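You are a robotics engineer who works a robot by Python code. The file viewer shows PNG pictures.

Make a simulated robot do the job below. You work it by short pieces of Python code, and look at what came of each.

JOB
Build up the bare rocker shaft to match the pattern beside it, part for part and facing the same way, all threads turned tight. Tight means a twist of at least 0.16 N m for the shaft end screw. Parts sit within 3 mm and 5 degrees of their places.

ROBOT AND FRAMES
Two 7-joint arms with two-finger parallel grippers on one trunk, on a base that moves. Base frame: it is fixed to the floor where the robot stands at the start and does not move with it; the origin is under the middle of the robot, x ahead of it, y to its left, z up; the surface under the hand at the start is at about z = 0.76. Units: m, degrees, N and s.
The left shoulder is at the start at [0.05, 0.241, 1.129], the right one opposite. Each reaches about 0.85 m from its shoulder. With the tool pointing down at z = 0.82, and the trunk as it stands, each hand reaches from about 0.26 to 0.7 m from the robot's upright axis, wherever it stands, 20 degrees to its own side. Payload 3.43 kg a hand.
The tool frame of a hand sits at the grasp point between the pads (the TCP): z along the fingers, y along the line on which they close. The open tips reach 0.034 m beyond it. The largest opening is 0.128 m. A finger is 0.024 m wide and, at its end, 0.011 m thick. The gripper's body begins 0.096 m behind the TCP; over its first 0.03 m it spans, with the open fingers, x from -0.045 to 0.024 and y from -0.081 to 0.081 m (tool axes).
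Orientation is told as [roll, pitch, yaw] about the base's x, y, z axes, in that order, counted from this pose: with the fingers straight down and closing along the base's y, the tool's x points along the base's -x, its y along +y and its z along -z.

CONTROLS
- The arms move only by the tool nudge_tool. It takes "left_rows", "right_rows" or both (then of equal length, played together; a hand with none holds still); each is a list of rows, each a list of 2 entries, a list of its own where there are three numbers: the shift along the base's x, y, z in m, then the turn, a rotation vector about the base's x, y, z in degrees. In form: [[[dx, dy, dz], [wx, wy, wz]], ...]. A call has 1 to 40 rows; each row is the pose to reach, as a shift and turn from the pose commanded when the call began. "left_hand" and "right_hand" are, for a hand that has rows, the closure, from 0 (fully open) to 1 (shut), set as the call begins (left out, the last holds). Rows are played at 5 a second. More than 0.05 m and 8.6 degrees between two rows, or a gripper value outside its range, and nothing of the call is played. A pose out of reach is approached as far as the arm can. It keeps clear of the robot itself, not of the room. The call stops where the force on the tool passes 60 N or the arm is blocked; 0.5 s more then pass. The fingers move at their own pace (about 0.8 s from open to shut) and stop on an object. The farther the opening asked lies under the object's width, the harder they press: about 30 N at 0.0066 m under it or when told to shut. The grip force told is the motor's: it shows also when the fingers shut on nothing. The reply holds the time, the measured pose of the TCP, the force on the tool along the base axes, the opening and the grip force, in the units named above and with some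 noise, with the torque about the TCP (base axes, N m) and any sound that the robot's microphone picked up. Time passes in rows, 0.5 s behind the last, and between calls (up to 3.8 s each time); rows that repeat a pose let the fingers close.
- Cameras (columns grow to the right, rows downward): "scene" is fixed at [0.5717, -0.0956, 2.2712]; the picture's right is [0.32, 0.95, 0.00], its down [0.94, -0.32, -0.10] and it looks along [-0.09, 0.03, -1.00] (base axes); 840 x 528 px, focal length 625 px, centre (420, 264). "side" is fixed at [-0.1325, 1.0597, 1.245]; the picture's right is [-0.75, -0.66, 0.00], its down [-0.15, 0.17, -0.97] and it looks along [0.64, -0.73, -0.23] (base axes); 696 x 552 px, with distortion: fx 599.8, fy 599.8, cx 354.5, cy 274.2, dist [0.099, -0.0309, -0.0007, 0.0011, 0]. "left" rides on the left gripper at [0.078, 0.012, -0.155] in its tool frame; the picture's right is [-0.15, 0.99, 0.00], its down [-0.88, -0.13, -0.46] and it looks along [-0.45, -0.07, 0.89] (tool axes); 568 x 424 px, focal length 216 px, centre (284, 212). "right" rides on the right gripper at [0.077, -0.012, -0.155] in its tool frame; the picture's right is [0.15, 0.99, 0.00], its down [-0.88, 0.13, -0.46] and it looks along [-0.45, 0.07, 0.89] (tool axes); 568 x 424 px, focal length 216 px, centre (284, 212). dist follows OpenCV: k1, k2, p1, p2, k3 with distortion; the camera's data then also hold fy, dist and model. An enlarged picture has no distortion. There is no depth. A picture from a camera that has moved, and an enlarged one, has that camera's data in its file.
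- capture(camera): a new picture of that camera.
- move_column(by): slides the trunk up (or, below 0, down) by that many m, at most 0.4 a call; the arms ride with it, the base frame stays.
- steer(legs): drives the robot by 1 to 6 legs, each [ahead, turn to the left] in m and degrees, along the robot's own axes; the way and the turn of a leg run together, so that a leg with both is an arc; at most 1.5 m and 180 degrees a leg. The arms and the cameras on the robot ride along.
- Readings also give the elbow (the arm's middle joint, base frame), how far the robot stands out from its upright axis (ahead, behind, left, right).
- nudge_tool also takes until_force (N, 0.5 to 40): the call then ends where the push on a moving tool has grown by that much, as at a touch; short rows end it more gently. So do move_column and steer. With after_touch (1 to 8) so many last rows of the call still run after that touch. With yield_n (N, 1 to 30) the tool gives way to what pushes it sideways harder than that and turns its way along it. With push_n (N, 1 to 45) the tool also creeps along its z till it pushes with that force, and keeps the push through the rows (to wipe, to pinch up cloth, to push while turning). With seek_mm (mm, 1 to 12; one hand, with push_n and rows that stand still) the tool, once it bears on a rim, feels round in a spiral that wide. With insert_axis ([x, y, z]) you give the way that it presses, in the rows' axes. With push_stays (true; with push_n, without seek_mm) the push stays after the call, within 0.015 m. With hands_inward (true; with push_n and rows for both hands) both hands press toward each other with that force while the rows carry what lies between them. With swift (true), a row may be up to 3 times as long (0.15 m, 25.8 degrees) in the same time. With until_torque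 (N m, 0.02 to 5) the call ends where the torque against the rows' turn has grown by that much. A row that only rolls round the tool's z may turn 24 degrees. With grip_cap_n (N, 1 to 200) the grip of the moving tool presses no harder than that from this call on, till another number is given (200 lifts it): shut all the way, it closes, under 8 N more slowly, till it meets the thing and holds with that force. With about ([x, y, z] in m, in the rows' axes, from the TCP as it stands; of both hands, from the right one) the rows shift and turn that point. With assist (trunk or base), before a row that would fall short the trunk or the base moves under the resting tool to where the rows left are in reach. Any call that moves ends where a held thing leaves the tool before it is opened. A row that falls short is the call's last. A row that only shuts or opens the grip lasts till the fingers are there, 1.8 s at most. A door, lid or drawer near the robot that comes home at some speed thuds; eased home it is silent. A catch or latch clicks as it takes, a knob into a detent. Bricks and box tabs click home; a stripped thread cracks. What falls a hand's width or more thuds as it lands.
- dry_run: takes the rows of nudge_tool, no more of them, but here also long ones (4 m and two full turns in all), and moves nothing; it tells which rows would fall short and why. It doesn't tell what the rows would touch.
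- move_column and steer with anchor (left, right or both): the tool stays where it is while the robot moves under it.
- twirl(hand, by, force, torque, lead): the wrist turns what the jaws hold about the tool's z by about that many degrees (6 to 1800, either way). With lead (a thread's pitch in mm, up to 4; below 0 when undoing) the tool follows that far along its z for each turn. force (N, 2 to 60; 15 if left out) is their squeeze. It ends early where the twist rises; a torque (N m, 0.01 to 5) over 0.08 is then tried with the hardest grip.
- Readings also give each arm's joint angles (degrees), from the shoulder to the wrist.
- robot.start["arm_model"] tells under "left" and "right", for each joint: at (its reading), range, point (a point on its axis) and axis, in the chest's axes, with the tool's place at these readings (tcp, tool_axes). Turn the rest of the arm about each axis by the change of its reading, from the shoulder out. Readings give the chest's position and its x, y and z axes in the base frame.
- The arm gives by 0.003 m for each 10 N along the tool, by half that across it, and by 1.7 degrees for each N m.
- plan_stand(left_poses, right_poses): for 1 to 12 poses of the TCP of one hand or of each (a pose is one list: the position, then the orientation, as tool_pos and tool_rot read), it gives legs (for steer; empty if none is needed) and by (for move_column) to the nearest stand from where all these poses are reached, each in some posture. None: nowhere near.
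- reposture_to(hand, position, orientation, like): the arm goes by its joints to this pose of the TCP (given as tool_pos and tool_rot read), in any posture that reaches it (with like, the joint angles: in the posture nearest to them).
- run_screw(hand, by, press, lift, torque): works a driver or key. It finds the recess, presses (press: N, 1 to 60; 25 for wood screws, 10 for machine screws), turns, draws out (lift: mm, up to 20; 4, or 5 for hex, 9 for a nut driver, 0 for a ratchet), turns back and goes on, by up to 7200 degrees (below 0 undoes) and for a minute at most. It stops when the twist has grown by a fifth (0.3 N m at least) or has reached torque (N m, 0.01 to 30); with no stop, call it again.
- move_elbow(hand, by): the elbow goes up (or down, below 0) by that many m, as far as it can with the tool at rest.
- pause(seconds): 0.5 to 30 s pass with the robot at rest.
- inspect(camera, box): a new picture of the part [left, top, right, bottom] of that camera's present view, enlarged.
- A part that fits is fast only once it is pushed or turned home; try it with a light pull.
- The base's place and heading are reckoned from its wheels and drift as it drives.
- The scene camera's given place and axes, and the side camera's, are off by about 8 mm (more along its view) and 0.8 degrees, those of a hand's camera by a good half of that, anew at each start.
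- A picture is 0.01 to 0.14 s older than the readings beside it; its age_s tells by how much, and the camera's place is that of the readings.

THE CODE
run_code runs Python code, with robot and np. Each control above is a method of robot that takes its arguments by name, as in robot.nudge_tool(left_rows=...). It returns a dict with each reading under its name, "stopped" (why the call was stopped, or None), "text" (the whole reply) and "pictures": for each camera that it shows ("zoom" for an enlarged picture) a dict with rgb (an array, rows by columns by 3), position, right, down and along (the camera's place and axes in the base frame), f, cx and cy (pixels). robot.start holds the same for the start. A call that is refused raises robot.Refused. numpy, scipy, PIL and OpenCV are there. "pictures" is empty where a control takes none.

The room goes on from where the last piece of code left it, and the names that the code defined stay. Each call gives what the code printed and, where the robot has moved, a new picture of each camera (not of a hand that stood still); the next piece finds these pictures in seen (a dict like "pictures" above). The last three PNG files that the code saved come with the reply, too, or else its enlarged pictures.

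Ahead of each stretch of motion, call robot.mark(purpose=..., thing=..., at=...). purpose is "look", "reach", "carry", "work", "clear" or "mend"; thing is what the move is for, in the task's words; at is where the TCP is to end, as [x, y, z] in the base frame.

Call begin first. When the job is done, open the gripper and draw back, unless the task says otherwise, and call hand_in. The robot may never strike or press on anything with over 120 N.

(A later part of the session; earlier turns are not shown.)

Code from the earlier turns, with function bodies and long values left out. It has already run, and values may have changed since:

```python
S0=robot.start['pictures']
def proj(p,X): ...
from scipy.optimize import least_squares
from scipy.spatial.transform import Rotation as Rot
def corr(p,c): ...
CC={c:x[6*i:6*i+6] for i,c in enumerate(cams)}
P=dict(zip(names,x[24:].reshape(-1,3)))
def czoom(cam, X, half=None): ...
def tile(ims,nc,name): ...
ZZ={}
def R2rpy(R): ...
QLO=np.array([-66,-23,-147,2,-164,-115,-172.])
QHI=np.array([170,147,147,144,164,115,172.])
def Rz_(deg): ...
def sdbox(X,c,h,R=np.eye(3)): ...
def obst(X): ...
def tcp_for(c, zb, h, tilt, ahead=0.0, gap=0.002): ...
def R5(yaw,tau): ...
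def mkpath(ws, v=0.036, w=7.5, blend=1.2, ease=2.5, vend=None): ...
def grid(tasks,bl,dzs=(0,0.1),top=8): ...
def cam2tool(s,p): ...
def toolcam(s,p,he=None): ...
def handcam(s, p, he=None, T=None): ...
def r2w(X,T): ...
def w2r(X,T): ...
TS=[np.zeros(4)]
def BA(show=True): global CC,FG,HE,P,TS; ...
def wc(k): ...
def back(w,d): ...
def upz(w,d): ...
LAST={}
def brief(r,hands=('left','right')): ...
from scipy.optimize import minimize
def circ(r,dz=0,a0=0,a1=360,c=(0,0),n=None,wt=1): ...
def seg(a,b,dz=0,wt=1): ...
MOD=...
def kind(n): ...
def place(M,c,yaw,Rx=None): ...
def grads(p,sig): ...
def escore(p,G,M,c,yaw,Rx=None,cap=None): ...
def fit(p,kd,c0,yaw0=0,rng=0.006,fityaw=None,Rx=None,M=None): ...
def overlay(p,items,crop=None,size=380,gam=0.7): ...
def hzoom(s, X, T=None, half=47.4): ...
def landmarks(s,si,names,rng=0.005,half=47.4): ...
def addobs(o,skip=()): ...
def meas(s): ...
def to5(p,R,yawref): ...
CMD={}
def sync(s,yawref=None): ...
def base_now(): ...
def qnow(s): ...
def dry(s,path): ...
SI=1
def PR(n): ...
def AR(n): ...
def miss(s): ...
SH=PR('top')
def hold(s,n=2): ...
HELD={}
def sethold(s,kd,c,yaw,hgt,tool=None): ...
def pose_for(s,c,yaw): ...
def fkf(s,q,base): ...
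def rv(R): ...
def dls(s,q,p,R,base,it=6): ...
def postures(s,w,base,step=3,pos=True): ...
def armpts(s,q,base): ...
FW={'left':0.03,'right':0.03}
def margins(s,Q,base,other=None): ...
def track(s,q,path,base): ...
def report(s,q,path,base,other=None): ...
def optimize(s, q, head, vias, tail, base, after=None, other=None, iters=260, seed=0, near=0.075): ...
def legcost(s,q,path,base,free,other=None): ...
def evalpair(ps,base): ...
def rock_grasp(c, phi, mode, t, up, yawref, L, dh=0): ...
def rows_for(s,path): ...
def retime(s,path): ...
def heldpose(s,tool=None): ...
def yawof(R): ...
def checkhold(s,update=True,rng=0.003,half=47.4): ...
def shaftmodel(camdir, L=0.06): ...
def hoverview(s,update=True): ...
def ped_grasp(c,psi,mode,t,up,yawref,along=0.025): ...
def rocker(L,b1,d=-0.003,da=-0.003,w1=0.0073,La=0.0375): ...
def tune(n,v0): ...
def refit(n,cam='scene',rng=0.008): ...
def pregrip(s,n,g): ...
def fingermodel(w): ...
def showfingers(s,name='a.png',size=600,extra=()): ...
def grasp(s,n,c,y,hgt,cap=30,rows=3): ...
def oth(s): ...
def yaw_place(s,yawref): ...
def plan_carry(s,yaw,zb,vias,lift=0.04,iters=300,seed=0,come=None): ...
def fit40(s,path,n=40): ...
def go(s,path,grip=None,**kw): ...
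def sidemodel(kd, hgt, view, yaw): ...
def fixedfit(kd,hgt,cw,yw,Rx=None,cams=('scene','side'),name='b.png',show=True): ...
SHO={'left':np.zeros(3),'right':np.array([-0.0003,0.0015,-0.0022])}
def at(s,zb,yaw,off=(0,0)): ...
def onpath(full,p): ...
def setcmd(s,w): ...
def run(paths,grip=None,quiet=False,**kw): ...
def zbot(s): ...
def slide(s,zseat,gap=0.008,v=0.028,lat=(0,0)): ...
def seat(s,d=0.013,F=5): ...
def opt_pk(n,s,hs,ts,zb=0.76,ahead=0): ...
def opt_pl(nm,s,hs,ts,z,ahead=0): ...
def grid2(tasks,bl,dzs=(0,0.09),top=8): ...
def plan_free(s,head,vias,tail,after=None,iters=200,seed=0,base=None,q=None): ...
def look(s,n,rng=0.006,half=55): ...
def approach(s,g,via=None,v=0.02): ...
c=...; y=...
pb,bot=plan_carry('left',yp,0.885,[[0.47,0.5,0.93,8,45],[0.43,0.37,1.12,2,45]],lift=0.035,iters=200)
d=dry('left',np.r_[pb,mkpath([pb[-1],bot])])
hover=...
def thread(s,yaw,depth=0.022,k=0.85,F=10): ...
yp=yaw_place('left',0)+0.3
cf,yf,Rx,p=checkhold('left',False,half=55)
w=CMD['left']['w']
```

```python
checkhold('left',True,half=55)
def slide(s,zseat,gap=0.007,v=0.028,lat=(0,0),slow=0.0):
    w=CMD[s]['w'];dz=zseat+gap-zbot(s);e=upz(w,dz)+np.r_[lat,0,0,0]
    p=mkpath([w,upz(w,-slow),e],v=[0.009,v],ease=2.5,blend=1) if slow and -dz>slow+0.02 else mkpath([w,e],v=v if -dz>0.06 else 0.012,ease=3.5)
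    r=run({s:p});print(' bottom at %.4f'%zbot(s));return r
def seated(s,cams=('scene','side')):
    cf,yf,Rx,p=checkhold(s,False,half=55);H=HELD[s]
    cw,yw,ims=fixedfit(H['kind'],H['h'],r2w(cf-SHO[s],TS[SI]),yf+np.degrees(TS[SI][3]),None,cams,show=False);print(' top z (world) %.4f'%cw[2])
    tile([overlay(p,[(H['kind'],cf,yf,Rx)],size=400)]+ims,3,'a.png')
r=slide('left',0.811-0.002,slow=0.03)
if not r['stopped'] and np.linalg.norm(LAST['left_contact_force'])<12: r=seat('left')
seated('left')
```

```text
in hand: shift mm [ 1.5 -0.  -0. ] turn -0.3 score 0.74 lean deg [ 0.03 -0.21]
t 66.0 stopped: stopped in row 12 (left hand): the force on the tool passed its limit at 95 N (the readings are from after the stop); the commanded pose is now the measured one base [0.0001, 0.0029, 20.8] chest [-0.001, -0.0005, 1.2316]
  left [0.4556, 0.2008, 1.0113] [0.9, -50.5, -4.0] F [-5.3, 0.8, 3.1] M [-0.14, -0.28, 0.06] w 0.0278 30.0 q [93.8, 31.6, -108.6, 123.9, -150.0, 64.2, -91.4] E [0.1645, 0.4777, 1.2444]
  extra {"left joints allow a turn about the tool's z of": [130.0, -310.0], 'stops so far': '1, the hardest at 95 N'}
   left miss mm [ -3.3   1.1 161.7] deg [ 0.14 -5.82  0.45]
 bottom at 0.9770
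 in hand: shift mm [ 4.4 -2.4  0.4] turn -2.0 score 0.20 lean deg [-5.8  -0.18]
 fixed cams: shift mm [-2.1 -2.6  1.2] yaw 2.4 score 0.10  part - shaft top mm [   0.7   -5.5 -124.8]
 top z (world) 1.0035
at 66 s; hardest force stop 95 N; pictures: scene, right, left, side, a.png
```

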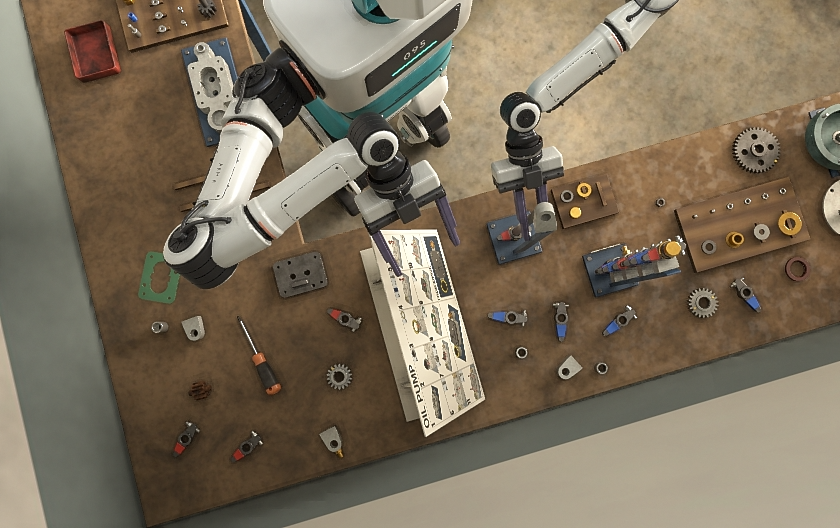

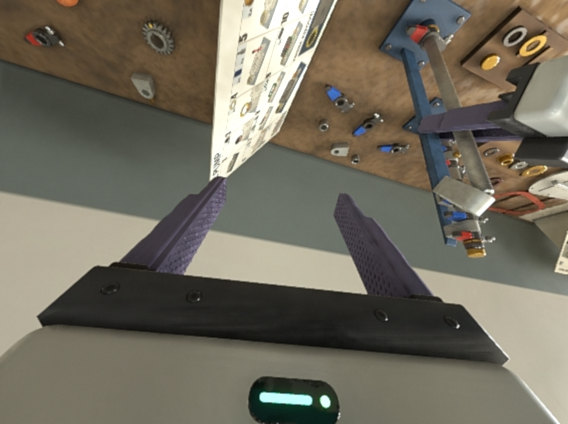

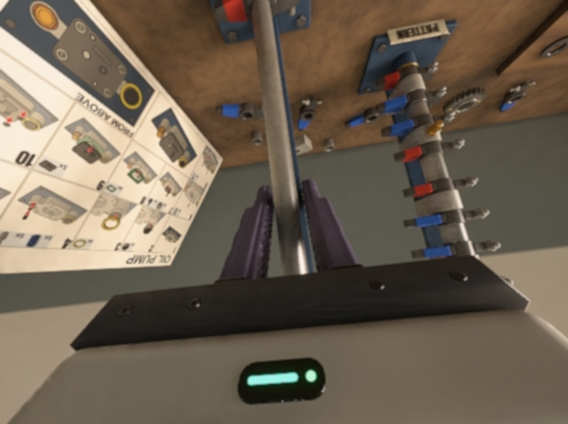

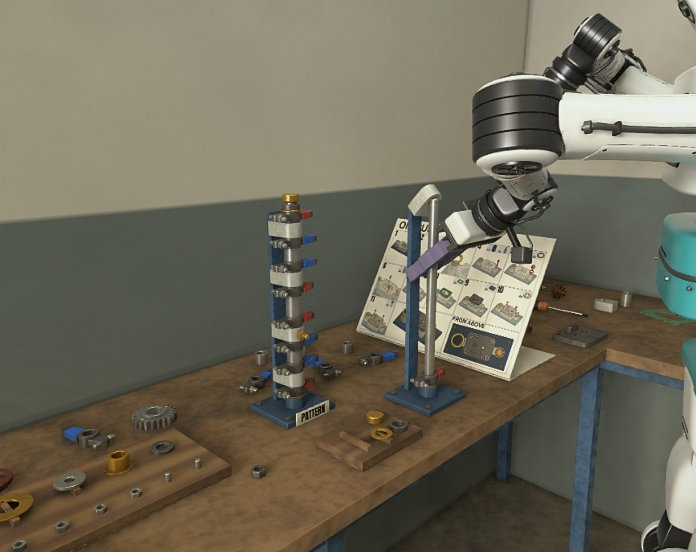

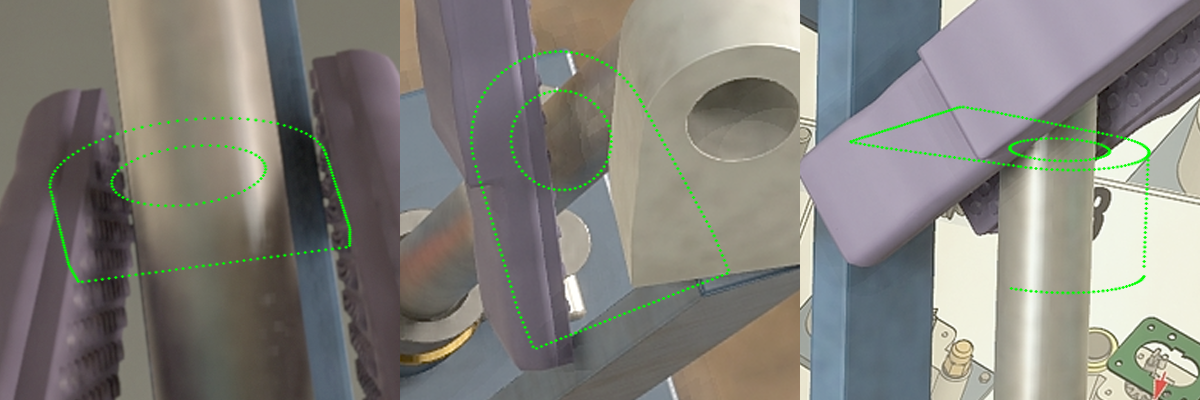

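```python
X=P['top']+[0.012,0,0.003]
qs=czoom('side',X);qt=czoom('scene',X);qr=handcam('right',hzoom('right',X,TS[SI]),None,TS[SI])
def crop(p,X,half,size=520): 
    u=proj(p,X);k=p['f']/((X-p['position'])@p['along']);return overlay(p,[(circ(0.0001,n=1),X,0)],crop=(u[0],u[1],half*k),size=size)
tile([crop(qs,X,0.04),crop(qt,X,0.04),crop(qr,X,0.04)],3,'a.png')
print(r['text'][:600])
```

```text
time_s: 66.0
left_tool_pos: [0.4556, 0.2008, 1.0113]
left_tool_rot: [0.9, -50.5, -4.0]
left_contact_force: [-5.3, 0.8, 3.1]
left_moment: [-0.14, -0.28, 0.06]
left_grip_width: 0.0278
left_gripper_force: 30.0
left_joint angles: [93.8, 31.6, -108.6, 123.9, -150.0, 64.2, -91.4]
left_elbow: [0.1645, 0.4777, 1.2444]
right_tool_pos: [0.4488, -0.0409, 1.2035]
right_tool_rot: [0.2, -37.9, 9.5]
right_contact_force: [-0.2, -1.0, 0.4]
right_moment: [-0.02, -0.01, 0.01]
right_grip_width: 0.1019
right_gripper_force: 0.0
right_joint angles: [123.4, 50.2, -86.9, 134.0, -92.5, 98.3, -87.5]
right_elbow: [0.3757
at 66 s; pictures: a.png
```

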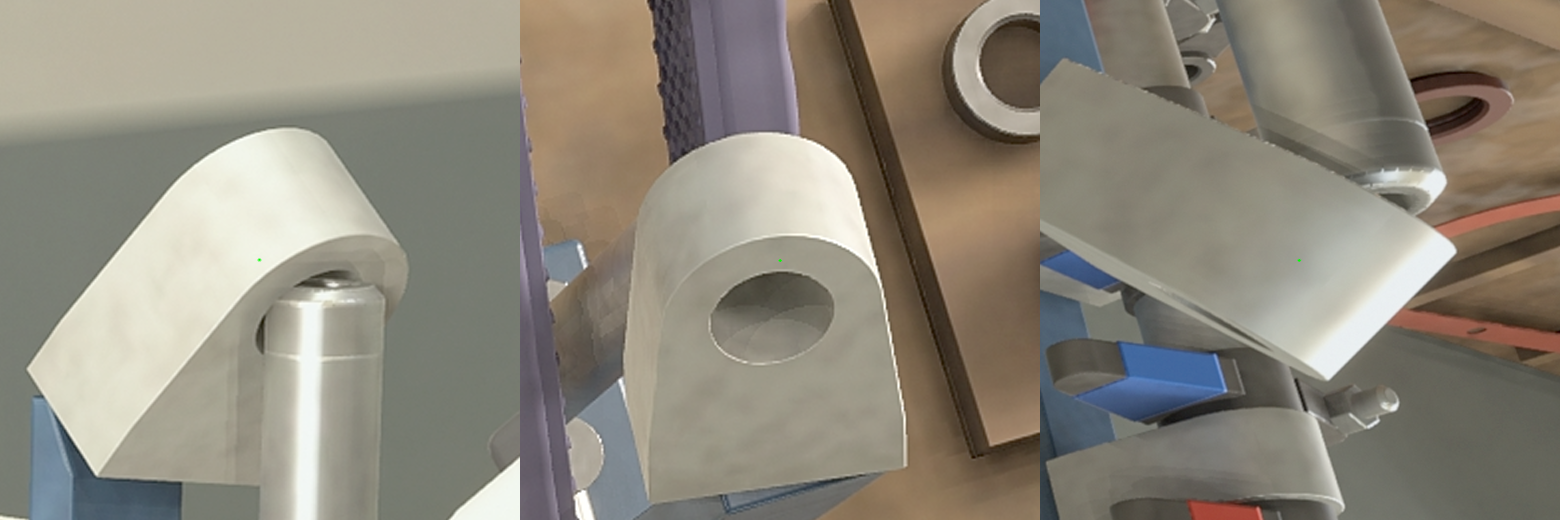

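```python
def uncrop(p,X,half,uv,size=520):
    u=proj(p,X);k=p['f']/((X-p['position'])@p['along']);return u+(np.array(uv)-size/2)*(2*half*k/size)
pts=[(qs,(28,369),[0.035,0.02,0]),(qs,(99,475),[0.035,0.02,-0.024]),(qt,(131,502),[0.035,-0.02,0]),(qt,(386,466),[0.035,0.02,0]),(qt,(252,318),[0,0,0]),(qr,(18,60),[0.035,-0.02,-0.024])]
def Rof(v): return Rot.from_euler('xyz',v,degrees=True).as_matrix()
f=lambda v:np.concatenate([proj(p,v[:3]+Rof(v[3:])@np.array(xl))-uncrop(p,X,0.04,uv) for p,uv,xl in pts[:5]])
sol=least_squares(f,np.r_[P['top']+[0.016,0,0.016],0,40,-3],x_scale=[.001]*3+[1]*3);v=sol.x;print(v,sol.fun.round(1))
Pb=MOD['P'].copy();Pb[:,2]=-0.024
Pv=np.array([[0.035,sg*0.02,-z,0,0,1,1] for sg in(1,-1) for z in np.linspace(0.001,0.023,20)])
hole=len(circ(0.0095));Po=MOD['P'][hole:];Pbo=Pb[hole:]
Ms=[np.r_[Po[(Po[:,1]>0.012)&(Po[:,0]<0.0349)],Pbo[Pbo[:,1]>0.005],Pv[:20]],MOD['P'],np.r_[Po[(Po[:,1]<-0.012)&(Po[:,0]<0.02)],Pbo[(Pbo[:,1]<-0.012)&(Pbo[:,0]<0.03)]]]
V=[qs,qt,qr]
for sg in(2.5,1.2):
    Gs=[grads(p,sg) for p in V];caps=[np.percentile(np.hypot(G[0][1],G[1][1]),98)*1.7 for G in Gs]
    ff=lambda u:-sum(wt*escore(p,G,M,v[:3]+u[:3]/1000,0,Rof(v[3:]+u[3:]),cap) for p,G,M,cap,wt in zip(V,Gs,Ms,caps,(1,1,0.3)))
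    u=minimize(ff,np.zeros(6),method='Nelder-Mead',options=dict(initial_simplex=np.r_[np.zeros((1,6)),np.eye(6)*0.6],xatol=0.02,fatol=1e-5)).x;v=v+np.r_[u[:3]/1000,u[3:]]
print(v,(v[:3]-P['top'])*1000);PV=v.copy()
tile([overlay(p,[(np.r_[MOD['P'],Pb,Pv],v[:3],0,Rof(v[3:]))],size=440) for p in V],3,'a.png')
```

```text
[ 0.4676  0.1892  1.1379 10.2236 50.9165 -3.4082] [-0.6 -0.9 -0.1  0.8 -1.  -0.   0.  -1.   0.3  0.6]
[ 0.4679  0.1893  1.1381  9.4869 50.7559 -3.7355] [21.2389 -5.9021  9.7942]
at 66 s; pictures: a.png
```

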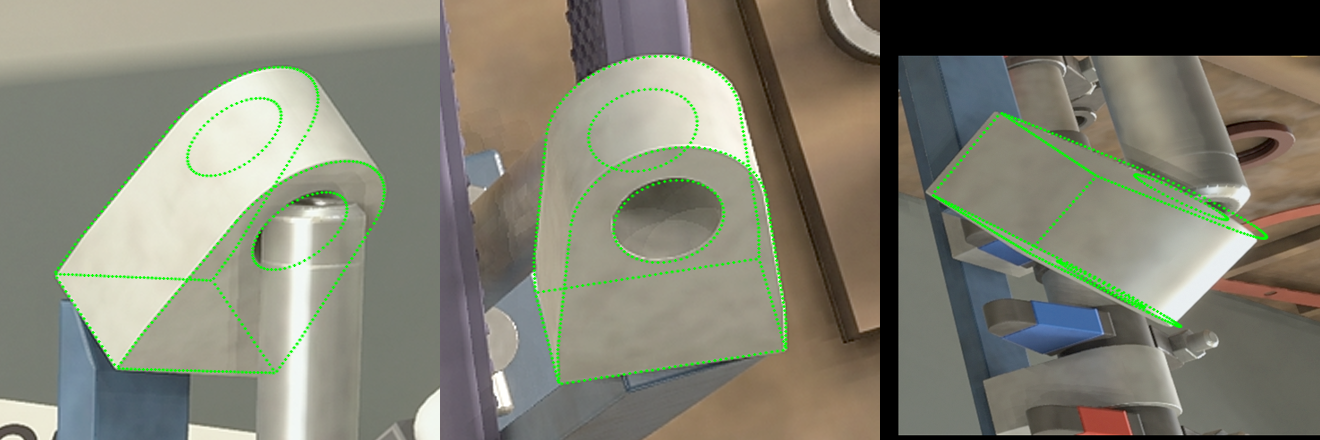

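```python
T=TS[SI];Rp=Rz_(-np.degrees(T[3]))@Rof(PV[3:]);cp=w2r(PV[:3],T)
tau=40;rel_p=tcp_for(np.array([-0.007,0,0]),-0.024,0,tau,gap=0.0005);rel_R=R5(0,tau)
Gp,GR=cp+Rp@rel_p,Rp@rel_R;print(Gp,R2rpy(GR))
g5=to5(Gp,GR,0);DR=rv(GR@R5(g5[3],g5[4]).T);print(g5,np.degrees(DR))
_obst=obst
def obst(X):
    D=_obst(X);D['shaft']=np.minimum(D['shaft'],sdbox(X,cp+Rp@[0.009,0,-0.012],np.array([0.026,0.02,0.012]),Rp));return D
wl=CMD['left']['w'];FW['left']=0.036;pre=np.r_[Gp-GR[:,2]*0.07,g5[3:]]
w1=wl+[-0.065,0,0.03,0,-8]
pl_=plan_free('left',[wl,w1],[[0.375,0.2,1.14,-6,30],[0.41,0.195,1.235,-9,8]],[pre],after=g5[None],iters=150)
print(pl_.round(3))
Q,_=track('left',qnow('left'),pl_,base_now());D=margins('left',Q,base_now(),oth('left'));print({k:D[k].round(3) for k in('h_shaft','f_shaft','other')})
```

```text
[0.4625 0.1925 1.1611] [ 6.0993 11.0804 -9.6829]
[  0.4625   0.1925   1.1611 -10.8594 -11.2014] [ 5.8668 -1.186  -0.0031]
 cost 6.8 [[0.313, 0.202, 1.089, -5.569, 22.762], [0.419, 0.215, 1.238, -4.828, 6.497]]
 n=16 err 0.0040 jm [50.  9. 35.  9. 16.  0.  0.] dq 22 end [ 118.   -4. -112.   48.  -51.  103. -164.] E [0.23 0.3  1.37] {'h_shaft': (0.044, 0), 'f_shaft': (-0.003, 15), 'f_post': (0.011, 0), 'a_self': (0.03, 14)}
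[[  0.446   0.199   1.015  -3.33   49.711]
 [  0.427   0.199   1.024  -3.394  47.075]
 [  0.398   0.199   1.039  -3.612  42.45 ]
 [  0.37    0.2     1.055  -4.063  36.702]
 [  0.348   0.201   1.073  -4.64   30.463]
 [  0.337   0.202   1.095  -5.099  24.751]
 [  0.34    0.204   1.119  -5.287  20.206]
 [  0.355   0.207   1.147  -5.262  16.587]
 [  0.374   0.209   1.175  -5.183  13.295]
 [  0.395   0.21    1.2    -5.269   9.809]
 [  0.415   0.209   1.22   -5.86    5.564]
 [  0.437   0.202   1.229  -7.215   0.159]
 [  0.457   0.192   1.231  -9.088  -5.86 ]
 [  0.47    0.185   1.23  -10.415  -9.87 ]
 [  0.474   0.183   1.229 -10.859 -11.201]]
{'h_shaft': array([0.044, 0.058, 0.078, 0.099, 0.116, 0.127, 0.132, 0.137, 0.144, 0.155, 0.166, 0.171, 0.172, 0.173, 0.171]), 'f_shaft': array([0.011, 0.009, 0.017, 0.041, 0.064, 0.076, 0.075, 0.062, 0.045, 0.041, 0.044, 0.043, 0.038, 0.037, 0.036]), 'other': array([0.13 , 0.133, 0.139, 0.141, 0.138, 0.127, 0.115, 0.106, 0.102, 0.1  , 0.102, 0.102, 0.103, 0.1  , 0.098])}
at 66 s; pictures: none, as the robot has not moved
```

```python
def rows6(s,poses):
    c=CMD[s];return [[(p-c['p']).round(5).tolist(),np.degrees(rv(R@c['R'].T)).round(3).tolist()] for p,R in poses]
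def withroll(path,D0,D1,a=0.0,b_=1.0):
    n=len(path);u=np.clip((np.arange(1,n+1)/n-a)/(b_-a),0,1);u=u*u*(3-2*u)
    return [(w[:3].copy(),Rot.from_rotvec(D0+(D1-D0)*k).as_matrix()@R5(w[3],w[4])) for w,k in zip(path,u)]
def run6(s,poses,grip=None,**kw):
    a={s+'_rows':rows6(s,poses)}
    if grip is not None: a[s+'_hand']=float(np.clip(1-grip/0.128,0,1))
    r=robot.nudge_tool(**a,**kw);brief(r,(s,));p,R=poses[-1];pm,Rm=meas(s)
    print('   miss mm',((pm-p)*1000).round(1),'deg',np.degrees(rv(Rm@R.T)).round(2))
    if r['stopped']: sync(s)
    else: CMD[s]=dict(p=p.copy(),R=R.copy(),w=to5(p,R,CMD[s]['w'][3]))
    return r
def track6(s,q,poses,base):
    Q=[];E=[]
    for p,R in poses: q,e=dls(s,q,p,R,base);Q.append(q);E.append(e)
    Q=np.array(Q);print(' err %.4f jm'%max(E),np.minimum(Q-QLO,QHI-Q).min(0).round(0),'end',q.round(0));return Q
for tau in(44,):
    rel_p=tcp_for(np.array([-0.007,0,0]),-0.024,0,tau,gap=0.0005);rel_R=R5(0,tau);Gp,GR=cp+Rp@rel_p,Rp@rel_R;g5=to5(Gp,GR,0);DR=rv(GR@R5(g5[3],g5[4]).T)
    pre=np.r_[Gp-GR[:,2]*0.05,g5[3:]]
    pl_=mkpath([wl,w1,[0.365,0.2,1.10,-5,34],[0.385,0.197,1.19,-7,22],[0.43,0.19,1.218,-9,6],pre],v=0.03)
    D0=rv(CMD['left']['R']@R5(*wl[3:]).T);ps=withroll(pl_,D0,DR,0.4,1)
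    Q=track6('left',qnow('left'),ps+[(Gp,GR)],base_now());D=margins('left',Q,base_now(),oth('left'));print({k:D[k].round(3) for k in('f_shaft','a_self')})
    print(robot.dry_run(left_rows=rows6('left',ps+[(Gp,GR)]))['text'])
```

```text
err 0.0006 jm [49. 18. 39. 10. 15.  4. 13.] end [ 114.   -0.  -98.   57.  -69.  106. -155.]
{'f_shaft': array([ 0.011,  0.01 ,  0.011,  0.023,  0.034,  0.038,  0.037,  0.032,  0.029,  0.03 ,  0.027,  0.023,  0.023,  0.024, -0.   ]), 'a_self': array([0.134, 0.125, 0.112, 0.105, 0.106, 0.115, 0.133, 0.131, 0.121, 0.107, 0.09 , 0.071, 0.057, 0.051, 0.065])}
every row is in reach
at 66 s; pictures: scene, side
```

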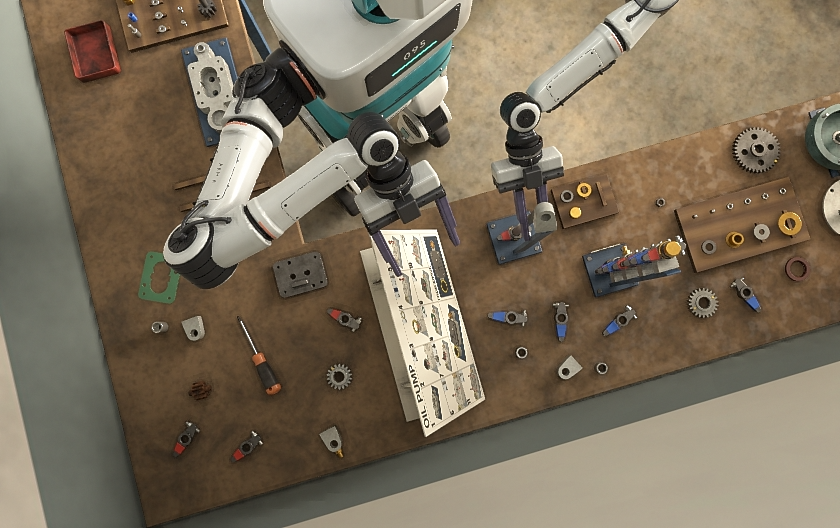

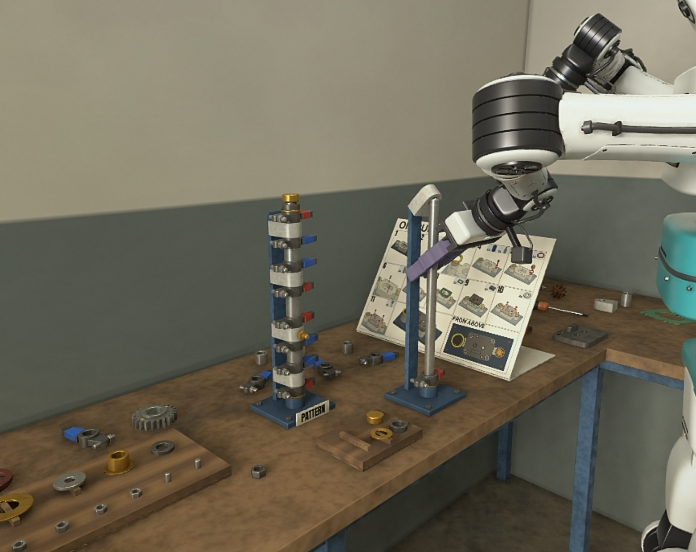

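```python
robot.mark(purpose='mend',thing='pedestal',at=Gp.round(4).tolist())
c0=(CMD['left']['p'],CMD['left']['R'])
r=run6('left',[c0]*4+ps+ps[-1:]*2,0.060)
p=handcam('left',hzoom('left',cp,None,55));M=np.r_[MOD['P'][hole:],Pbo[Pbo[:,0]<0]]
q2=czoom('scene',PV[:3]);q3=czoom('side',PV[:3])
t_,R_=meas('left');FM=fingermodel(0.06);tw=r2w(t_,T);Rw=Rz_(np.degrees(T[3]))@R_
tile([overlay(p,[(np.r_[MOD['P'],Pb,Pv],cp,0,Rp)],size=460)]+[overlay(q,[(np.r_[MOD['P'],Pb,Pv],PV[:3],0,Rof(PV[3:])),(FM,tw,0,Rw)],size=460) for q in(q2,q3)],3,'a.png')
```

```text
t 72.1 stopped: None base [0.0001, 0.0029, 20.8] chest [0.0006, 0.0002, 1.2327]
  left [0.4678, 0.1897, 1.2113] [6.1, 7.5, -9.9] F [0.6, -0.2, 0.1] M [0.0, -0.04, 0.0] w 0.0602 0.1 q [116.4, -5.6, -95.0, 44.7, -69.1, 112.5, -160.1] E [0.2365, 0.2939, 1.3681]
  extra {"left joints allow a turn about the tool's z of": [10.0, -340.0], 'stops so far': '1, the hardest at 95 N'}
   miss mm [2.  1.  0.1] deg [0.18 0.45 0.12]
at 72 s; pictures: scene, right, left, side, a.png
```

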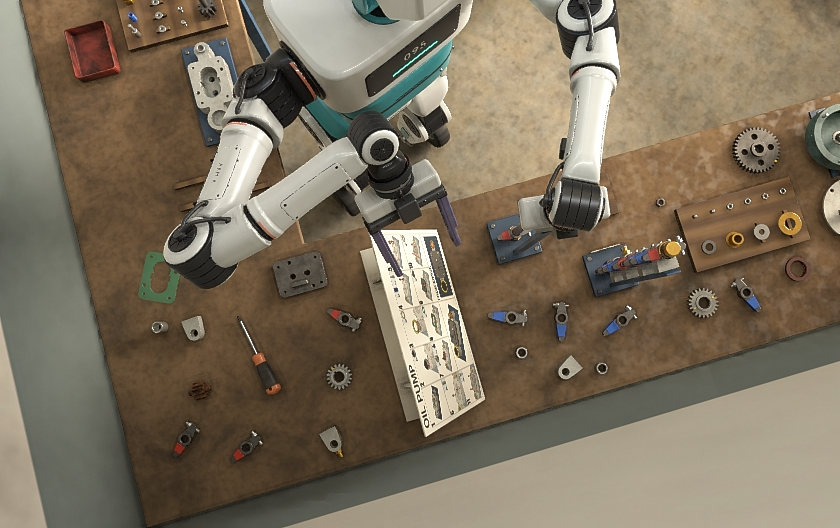

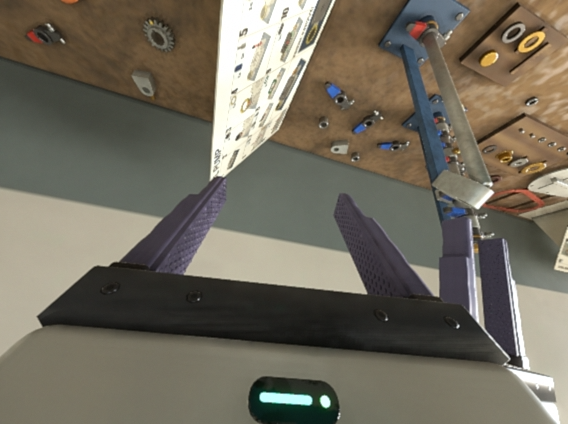

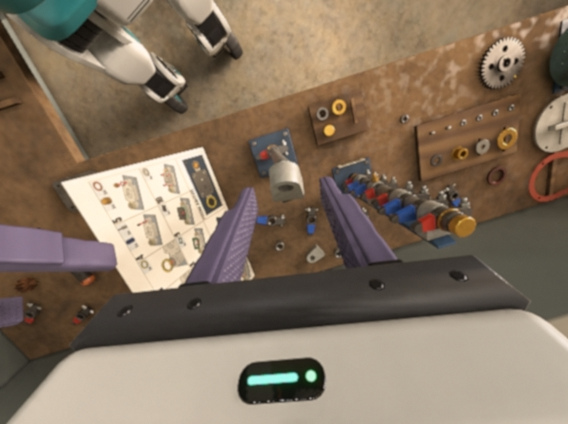

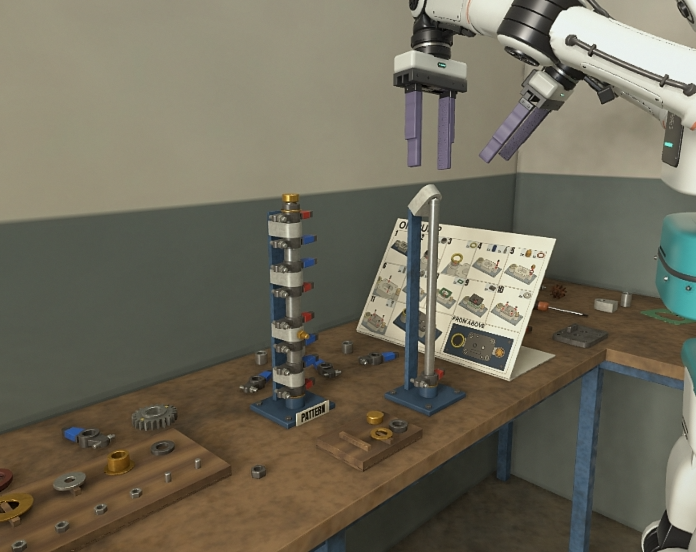

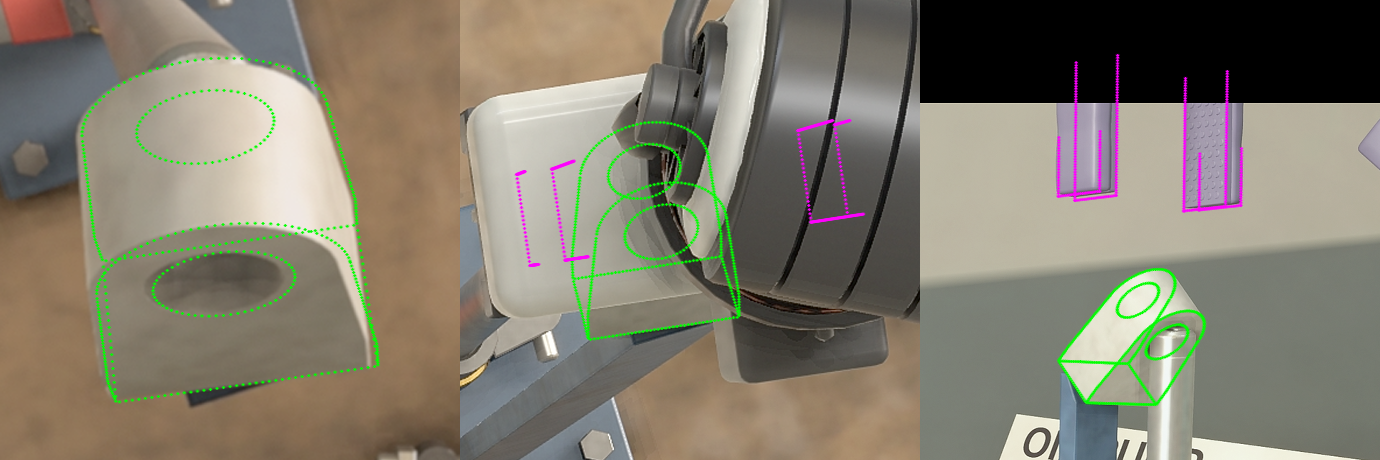

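```python
Gc=Gp+[-0.0012,-0.002,0];p0=CMD['left']['p']
u=[0.12,0.35,0.6,0.8,0.93,1,1]
r=run6('left',[(p0+(Gc-p0)*k,GR) for k in u],until_force=5)
p=handcam('left',hzoom('left',cp,None,55));q3=czoom('side',PV[:3]);t_,R_=meas('left');tw=r2w(t_,T);Rw=Rz_(np.degrees(T[3]))@R_
tile([overlay(p,[(np.r_[MOD['P'],Pb,Pv],cp,0,Rp),(FM,t_,0,R_)],crop=(284,212,230),size=560),overlay(q3,[(np.r_[MOD['P'],Pb,Pv],PV[:3],0,Rof(PV[3:])),(FM,tw,0,Rw)],size=560)],2,'a.png')
print('part in tool frame',R_.T@(cp-t_)*1000,'planned',rel_R.T@(-rel_p)*1000)
```

```text
t 74.5 stopped: None base [0.0001, 0.0029, 20.8] chest [0.0005, 0.0002, 1.2327]
  left [0.4632, 0.1929, 1.1622] [6.1, 7.5, -10.0] F [0.2, -0.3, -0.4] M [-0.04, 0.01, -0.04] w 0.0602 0.1 q [112.3, -0.8, -95.9, 55.8, -70.3, 107.0, -154.8] E [0.2397, 0.3203, 1.3471]
  extra {"left joints allow a turn about the tool's z of": [20.0, -340.0], 'stops so far': '1, the hardest at 95 N'}
   miss mm [3.3 1.9 0.6] deg [0.14 0.4  0.15]
part in tool frame [-7.5218 -0.4267 22.7292] planned [-9.3599  0.     21.9581]
at 75 s; pictures: scene, left, side, a.png
```

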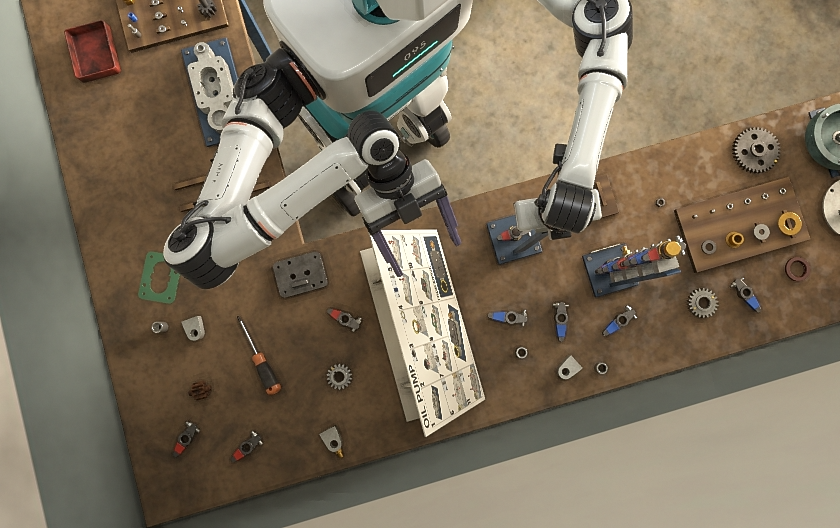

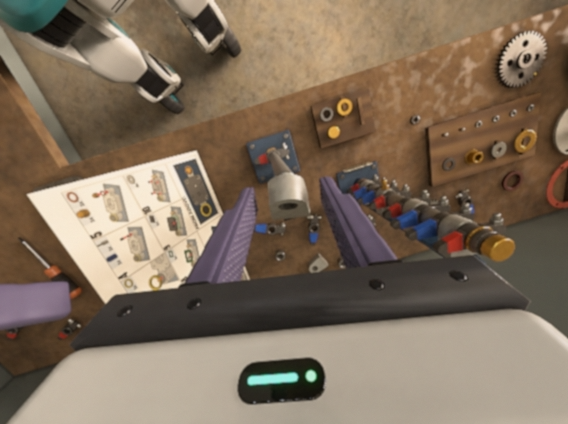

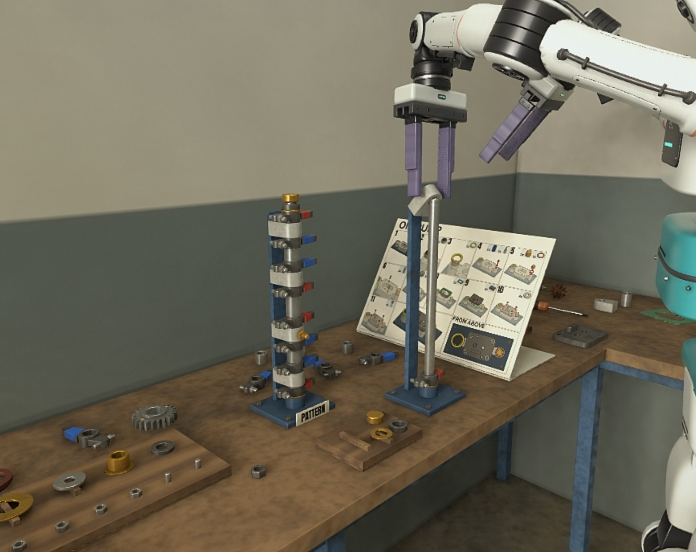

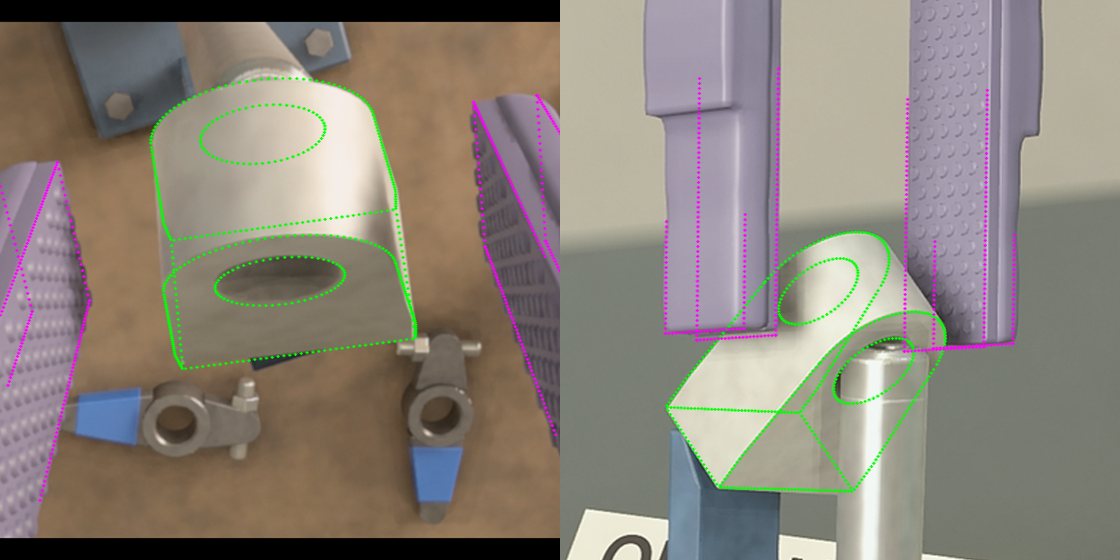

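```python
c0=(CMD['left']['p'],CMD['left']['R'])
r=run6('left',[c0]*4,0.0,grip_cap_n=200)
def fit6(views,c,R,wts=None,pri=0.002):
    # views: (camera, model); returns refined centre and rotation
    for sg in(2.5,1.2):
        Gs=[grads(p,sg) for p,M in views];caps=[np.percentile(np.hypot(G[0][1],G[1][1]),98)*1.7 for G in Gs]
        RR=lambda u:Rot.from_rotvec(u[3:],degrees=True).as_matrix()@R
        ff=lambda u:-sum(escore(p,G,M,c+u[:3]/1000,0,RR(u),cap) for (p,M),G,cap in zip(views,Gs,caps))+pri*(u@u)*0.2
        u=minimize(ff,np.zeros(6),method='Nelder-Mead',options=dict(initial_simplex=np.r_[np.zeros((1,6)),np.eye(6)*0.6],xatol=0.02,fatol=1e-5,maxfev=900)).x;sc=-ff(u)/len(views);c,R=c+u[:3]/1000,RR(u)
    return c,R,sc
raw=hzoom('left',cp,None,55);p=handcam('left',raw,None,T);q3=czoom('side',PV[:3])
Mh=np.r_[MOD['P'],Pbo[Pbo[:,0]<-0.004]];Msd=np.r_[Po[(Po[:,1]>0.012)&(Po[:,0]<0.0349)&(Po[:,0]>0.012)],Pbo[Pbo[:,1]>0.005],Pv[:20],Pbo[Pbo[:,0]>0.0349]]
c6,R6,sc=fit6([(p,Mh),(q3,Msd)],PV[:3],Rof(PV[3:]));print((c6-PV[:3])*1000,np.degrees(rv(R6@Rof(PV[3:]).T)),sc)
tile([overlay(k,[(M,c6,0,R6)],size=460) for k,M in((p,Mh),(q3,Msd))],2,'a.png')
t_,R_=cam2tool('left',raw);Rl=R_.T@Rz_(-np.degrees(T[3]))@R6;cl=R_.T@(w2r(c6,T)-t_);print(cl*1000,'tool when the part is upright',R2rpy(Rl.T))
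```

```text
t 76.1 stopped: None base [0.0001, 0.0029, 20.8] chest [0.0006, -0.0, 1.2327]
  left [0.4634, 0.1926, 1.1622] [6.1, 7.4, -10.0] F [-0.2, -1.6, 0.8] M [-0.05, 0.01, -0.01] w 0.0352 29.4 q [112.3, -0.7, -95.9, 55.8, -70.3, 106.9, -154.8] E [0.2397, 0.3203, 1.3471]
  extra {"left joints allow a turn about the tool's z of": [20.0, -340.0], 'stops so far': '1, the hardest at 95 N'}
   miss mm [3.6 1.7 0.6] deg [0.07 0.38 0.14]
[ 0.0466 -0.0148 -0.4214] [0.9048 0.113  0.0284] 0.6554787655392554
[-7.3127 -0.2809 23.2316] tool when the part is upright [ -0.8668 -43.891   -0.0156]
at 76 s; pictures: scene, left, side, a.png
```

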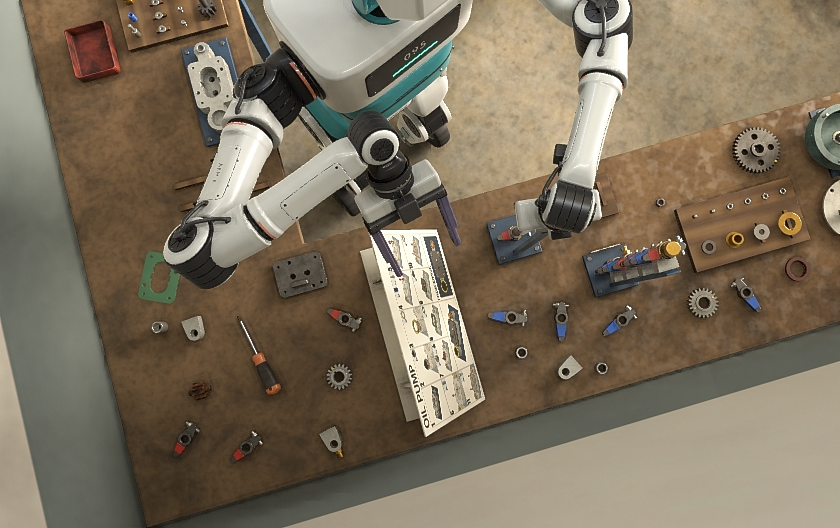

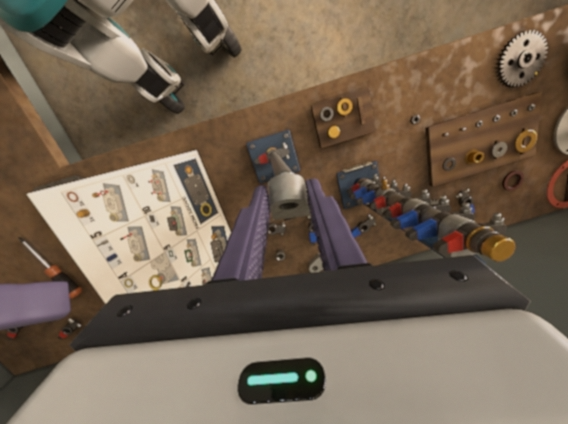

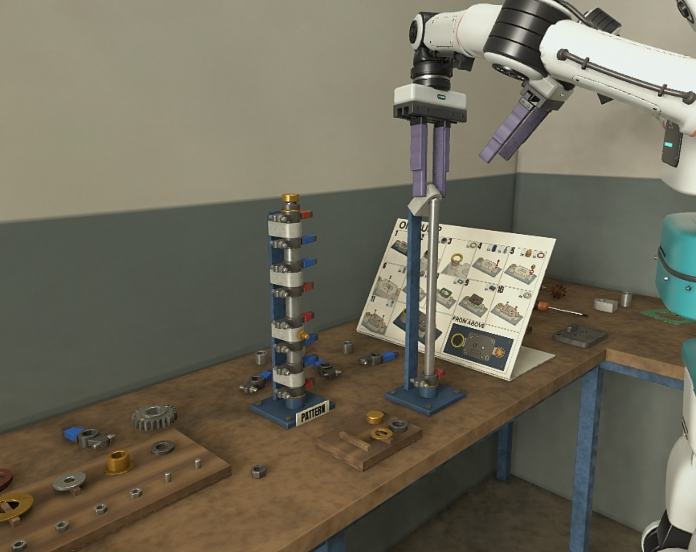

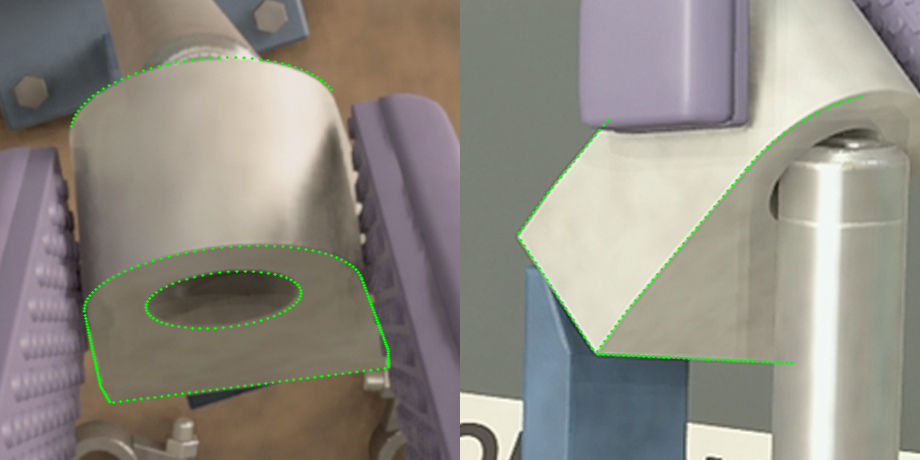

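```python
obst=_obst
Rl0=R5(0,43.9).T
HELD['left']=dict(kind='P',cl=cl,Rl=Rl0,h=0.024,tau=43.9,dyaw=0.0);SHO['left']=np.zeros(3)
m=t_-CMD['left']['p'];yp=yaw_place('left',0);end=at('left',SH[2]+0.011,yp);end[:3]-=m*0.8
R0=CMD['left']['R'];R1=R5(*end[3:]);bl=cl+Rl0@[0,0,-0.024];b0=CMD['left']['p']+R0@bl;b1=end[:3]+R1@bl;dR=rv(R1@R0.T)
ps=[];lift=np.array([0.0012,0,0.026])
for k in(0.15,0.45,0.78): ps.append((b0+lift*k-R0@bl,R0))
for k in(0.03,0.11,0.24,0.38,0.52,0.66,0.79,0.9,0.97,1,1,1):
    R=Rot.from_rotvec(dR*k).as_matrix()@R0;ps.append((b0+lift+(b1-b0-lift)*k-R@bl,R))
Q=track6('left',qnow('left'),ps,base_now());report('left',Q[-1],mkpath([end,at('left',0.805,yp)]),base_now(),oth('left'))
d=robot.dry_run(left_rows=rows6('left',ps))['text'];print(d)
if d.startswith('every'):
    r=run6('left',ps)
    o1,o2=hover('left')
```

```text
err 0.0004 jm [51. 22. 52. 19. 57.  6. 17.] end [ 118.   35.  -95.  125. -107.   70. -106.]
 n=12 err 0.0093 jm [53. 43. 16. 15.  0. 45. 66.] dq 11 end [  87.   20. -131.  112. -164.   56.  -71.] E [0.21 0.43 1.2 ] {'f_shaft': (0.01, 1), 'f_post': (0.028, 11)}
every row is in reach
t 79.7 stopped: None base [0.0001, 0.0029, 20.8] chest [0.0005, 0.0002, 1.2327]
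  left [0.4247, 0.2007, 1.1753] [0.1, -43.6, -2.7] F [0.2, 0.2, -1.7] M [0.03, 0.02, 0.02] w 0.0352 30.6 q [118.7, 34.6, -96.1, 123.6, -106.0, 69.1, -107.1] E [0.1272, 0.4769, 1.3586]
  extra {"left joints allow a turn about the tool's z of": [70.0, -300.0], 'stops so far': '1, the hardest at 95 N'}
   miss mm [ 1.5  0.1 -0.6] deg [ 0.03  0.38 -0.1 ]
 in hand: shift mm [-0.3  0.1  0. ] turn 1.1 score 0.75 lean deg [ 0.38 -0.03]
 fixed cams: shift mm [0.8 2.  0.4] yaw -1.6 score 0.59  part - shaft top mm [-0.9  0.9 34.1]
 arm offset by fixed cams mm [-0.8 -2.  -0.4]  in-hand yaw (world) -1.8
 arm offset by hand cam mm [-0.  -1.7 -0.4] score 0.59
at 80 s; pictures: scene, left, side, a.png
```

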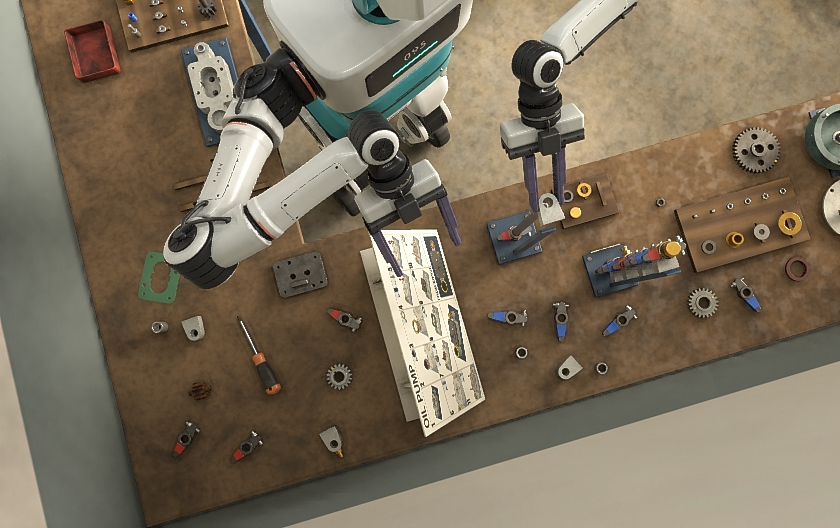

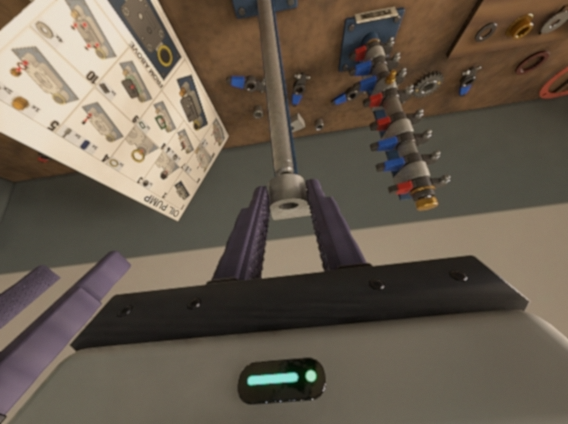

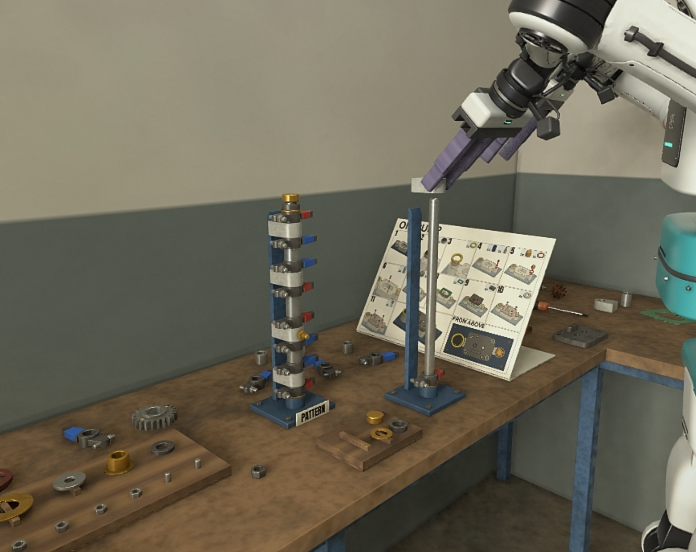

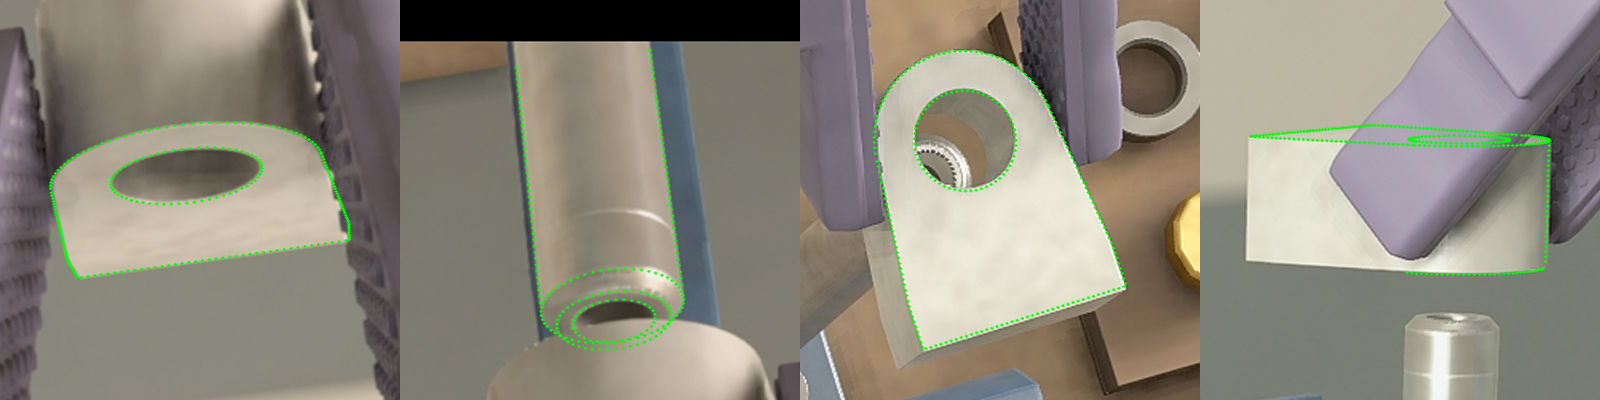

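```python
def uncorr(p,cam):
    q=dict(p)
    for k in('position','right','down','along'): q[k]=S0[cam][k]
    return corr(q,CC['t' if cam=='scene' else 's'])
pt=uncorr(ZZ['top'],'scene');psd=wc('s4');ps2=czoom('side',P['top'])
Mt=np.r_[circ(0.009,-0.002,a0=-20+90-60,a1=180+40),circ(0.007,0),circ(0.0052,0,wt=0.3)]
vw=[(pt,np.r_[shaftmodel(P['top']-pt['position'],0.03)[:80],circ(0.009,-0.002,10,210),circ(0.007,0)]),(psd,shaftmodel(P['top']-psd['position'],0.04)),(ps2,shaftmodel(P['top']-ps2['position'],0.04))]
Gs=[grads(p,1.1) for p,M in vw];caps=[np.percentile(np.hypot(G[0][1],G[1][1]),98)*1.7 for G in Gs]
u=minimize(lambda u:-sum(escore(p,G,M,P['top']+u/1000,0,None,cap) for (p,M),G,cap in zip(vw,Gs,caps)),np.zeros(3),method='Nelder-Mead',options=dict(initial_simplex=np.r_[np.zeros((1,3)),np.eye(3)*0.4])).x;print('shaft top refit',u)
cf,Rf=heldpose('left');cw=r2w(cf-o1,T);Rw=Rz_(np.degrees(T[3]))@Rf
qa,qb=czoom('scene',cw),czoom('side',cw)
Msd=np.r_[Po[(Po[:,1]>0.012)&(Po[:,0]<0.0349)&(Po[:,0]>0.014)],Pbo[(Pbo[:,1]>0.005)&(Pbo[:,0]<0.0349)],Pv[:20],Po[Po[:,0]>0.0349]]
c6,R6,sc=fit6([(qa,MOD['P']),(qb,Msd)],cw,Rw);print('top centre - shaft',(c6-P['top'])*1000,'bottom',(c6+R6@[0,0,-0.024]-P['top'])*1000,'lean',np.degrees(R6[:2,2]),'yaw',yawof(R6),sc)
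tile([overlay(p,[(M,P['top']+u/1000,0)],size=380) for p,M in vw[:2]]+[overlay(qa,[('P',c6,0,R6)],size=380),overlay(qb,[(Msd,c6,0,R6)],size=380)],4,'a.png')
# bore and shaft sizes from the sharpest views
for nm,p,c,rr in(('ped bore',qa,c6,np.arange(0.0088,0.0100,0.0001)),):
    G=grads(p,0.8);print(nm,[(round(r_*1000,1),round(escore(p,G,circ(r_),c,0,None,3),2)) for r_ in rr])
```

```text
shaft top refit [-0.4613  0.6003  0.4538]
top centre - shaft [-0.7288  0.9275 34.4023] bottom [-1.0959  0.9156 10.4052] lean [0.8764 0.0286] yaw -1.7111187646913264 0.7650234183109231
ped bore [(np.float64(8.8), np.float64(0.28)), (np.float64(8.9), np.float64(0.34)), (np.float64(9.0), np.float64(0.4)), (np.float64(9.1), np.float64(0.41)), (np.float64(9.2), np.float64(0.43)), (np.float64(9.3), np.float64(0.43)), (np.float64(9.4), np.float64(0.42)), (np.float64(9.5), np.float64(0.4)), (np.float64(9.6), np.float64(0.4)), (np.float64(9.7), np.float64(0.38)), (np.float64(9.8), np.float64(0.36)), (np.float64(9.9), np.float64(0.34))]
at 80 s; pictures: a.png
```

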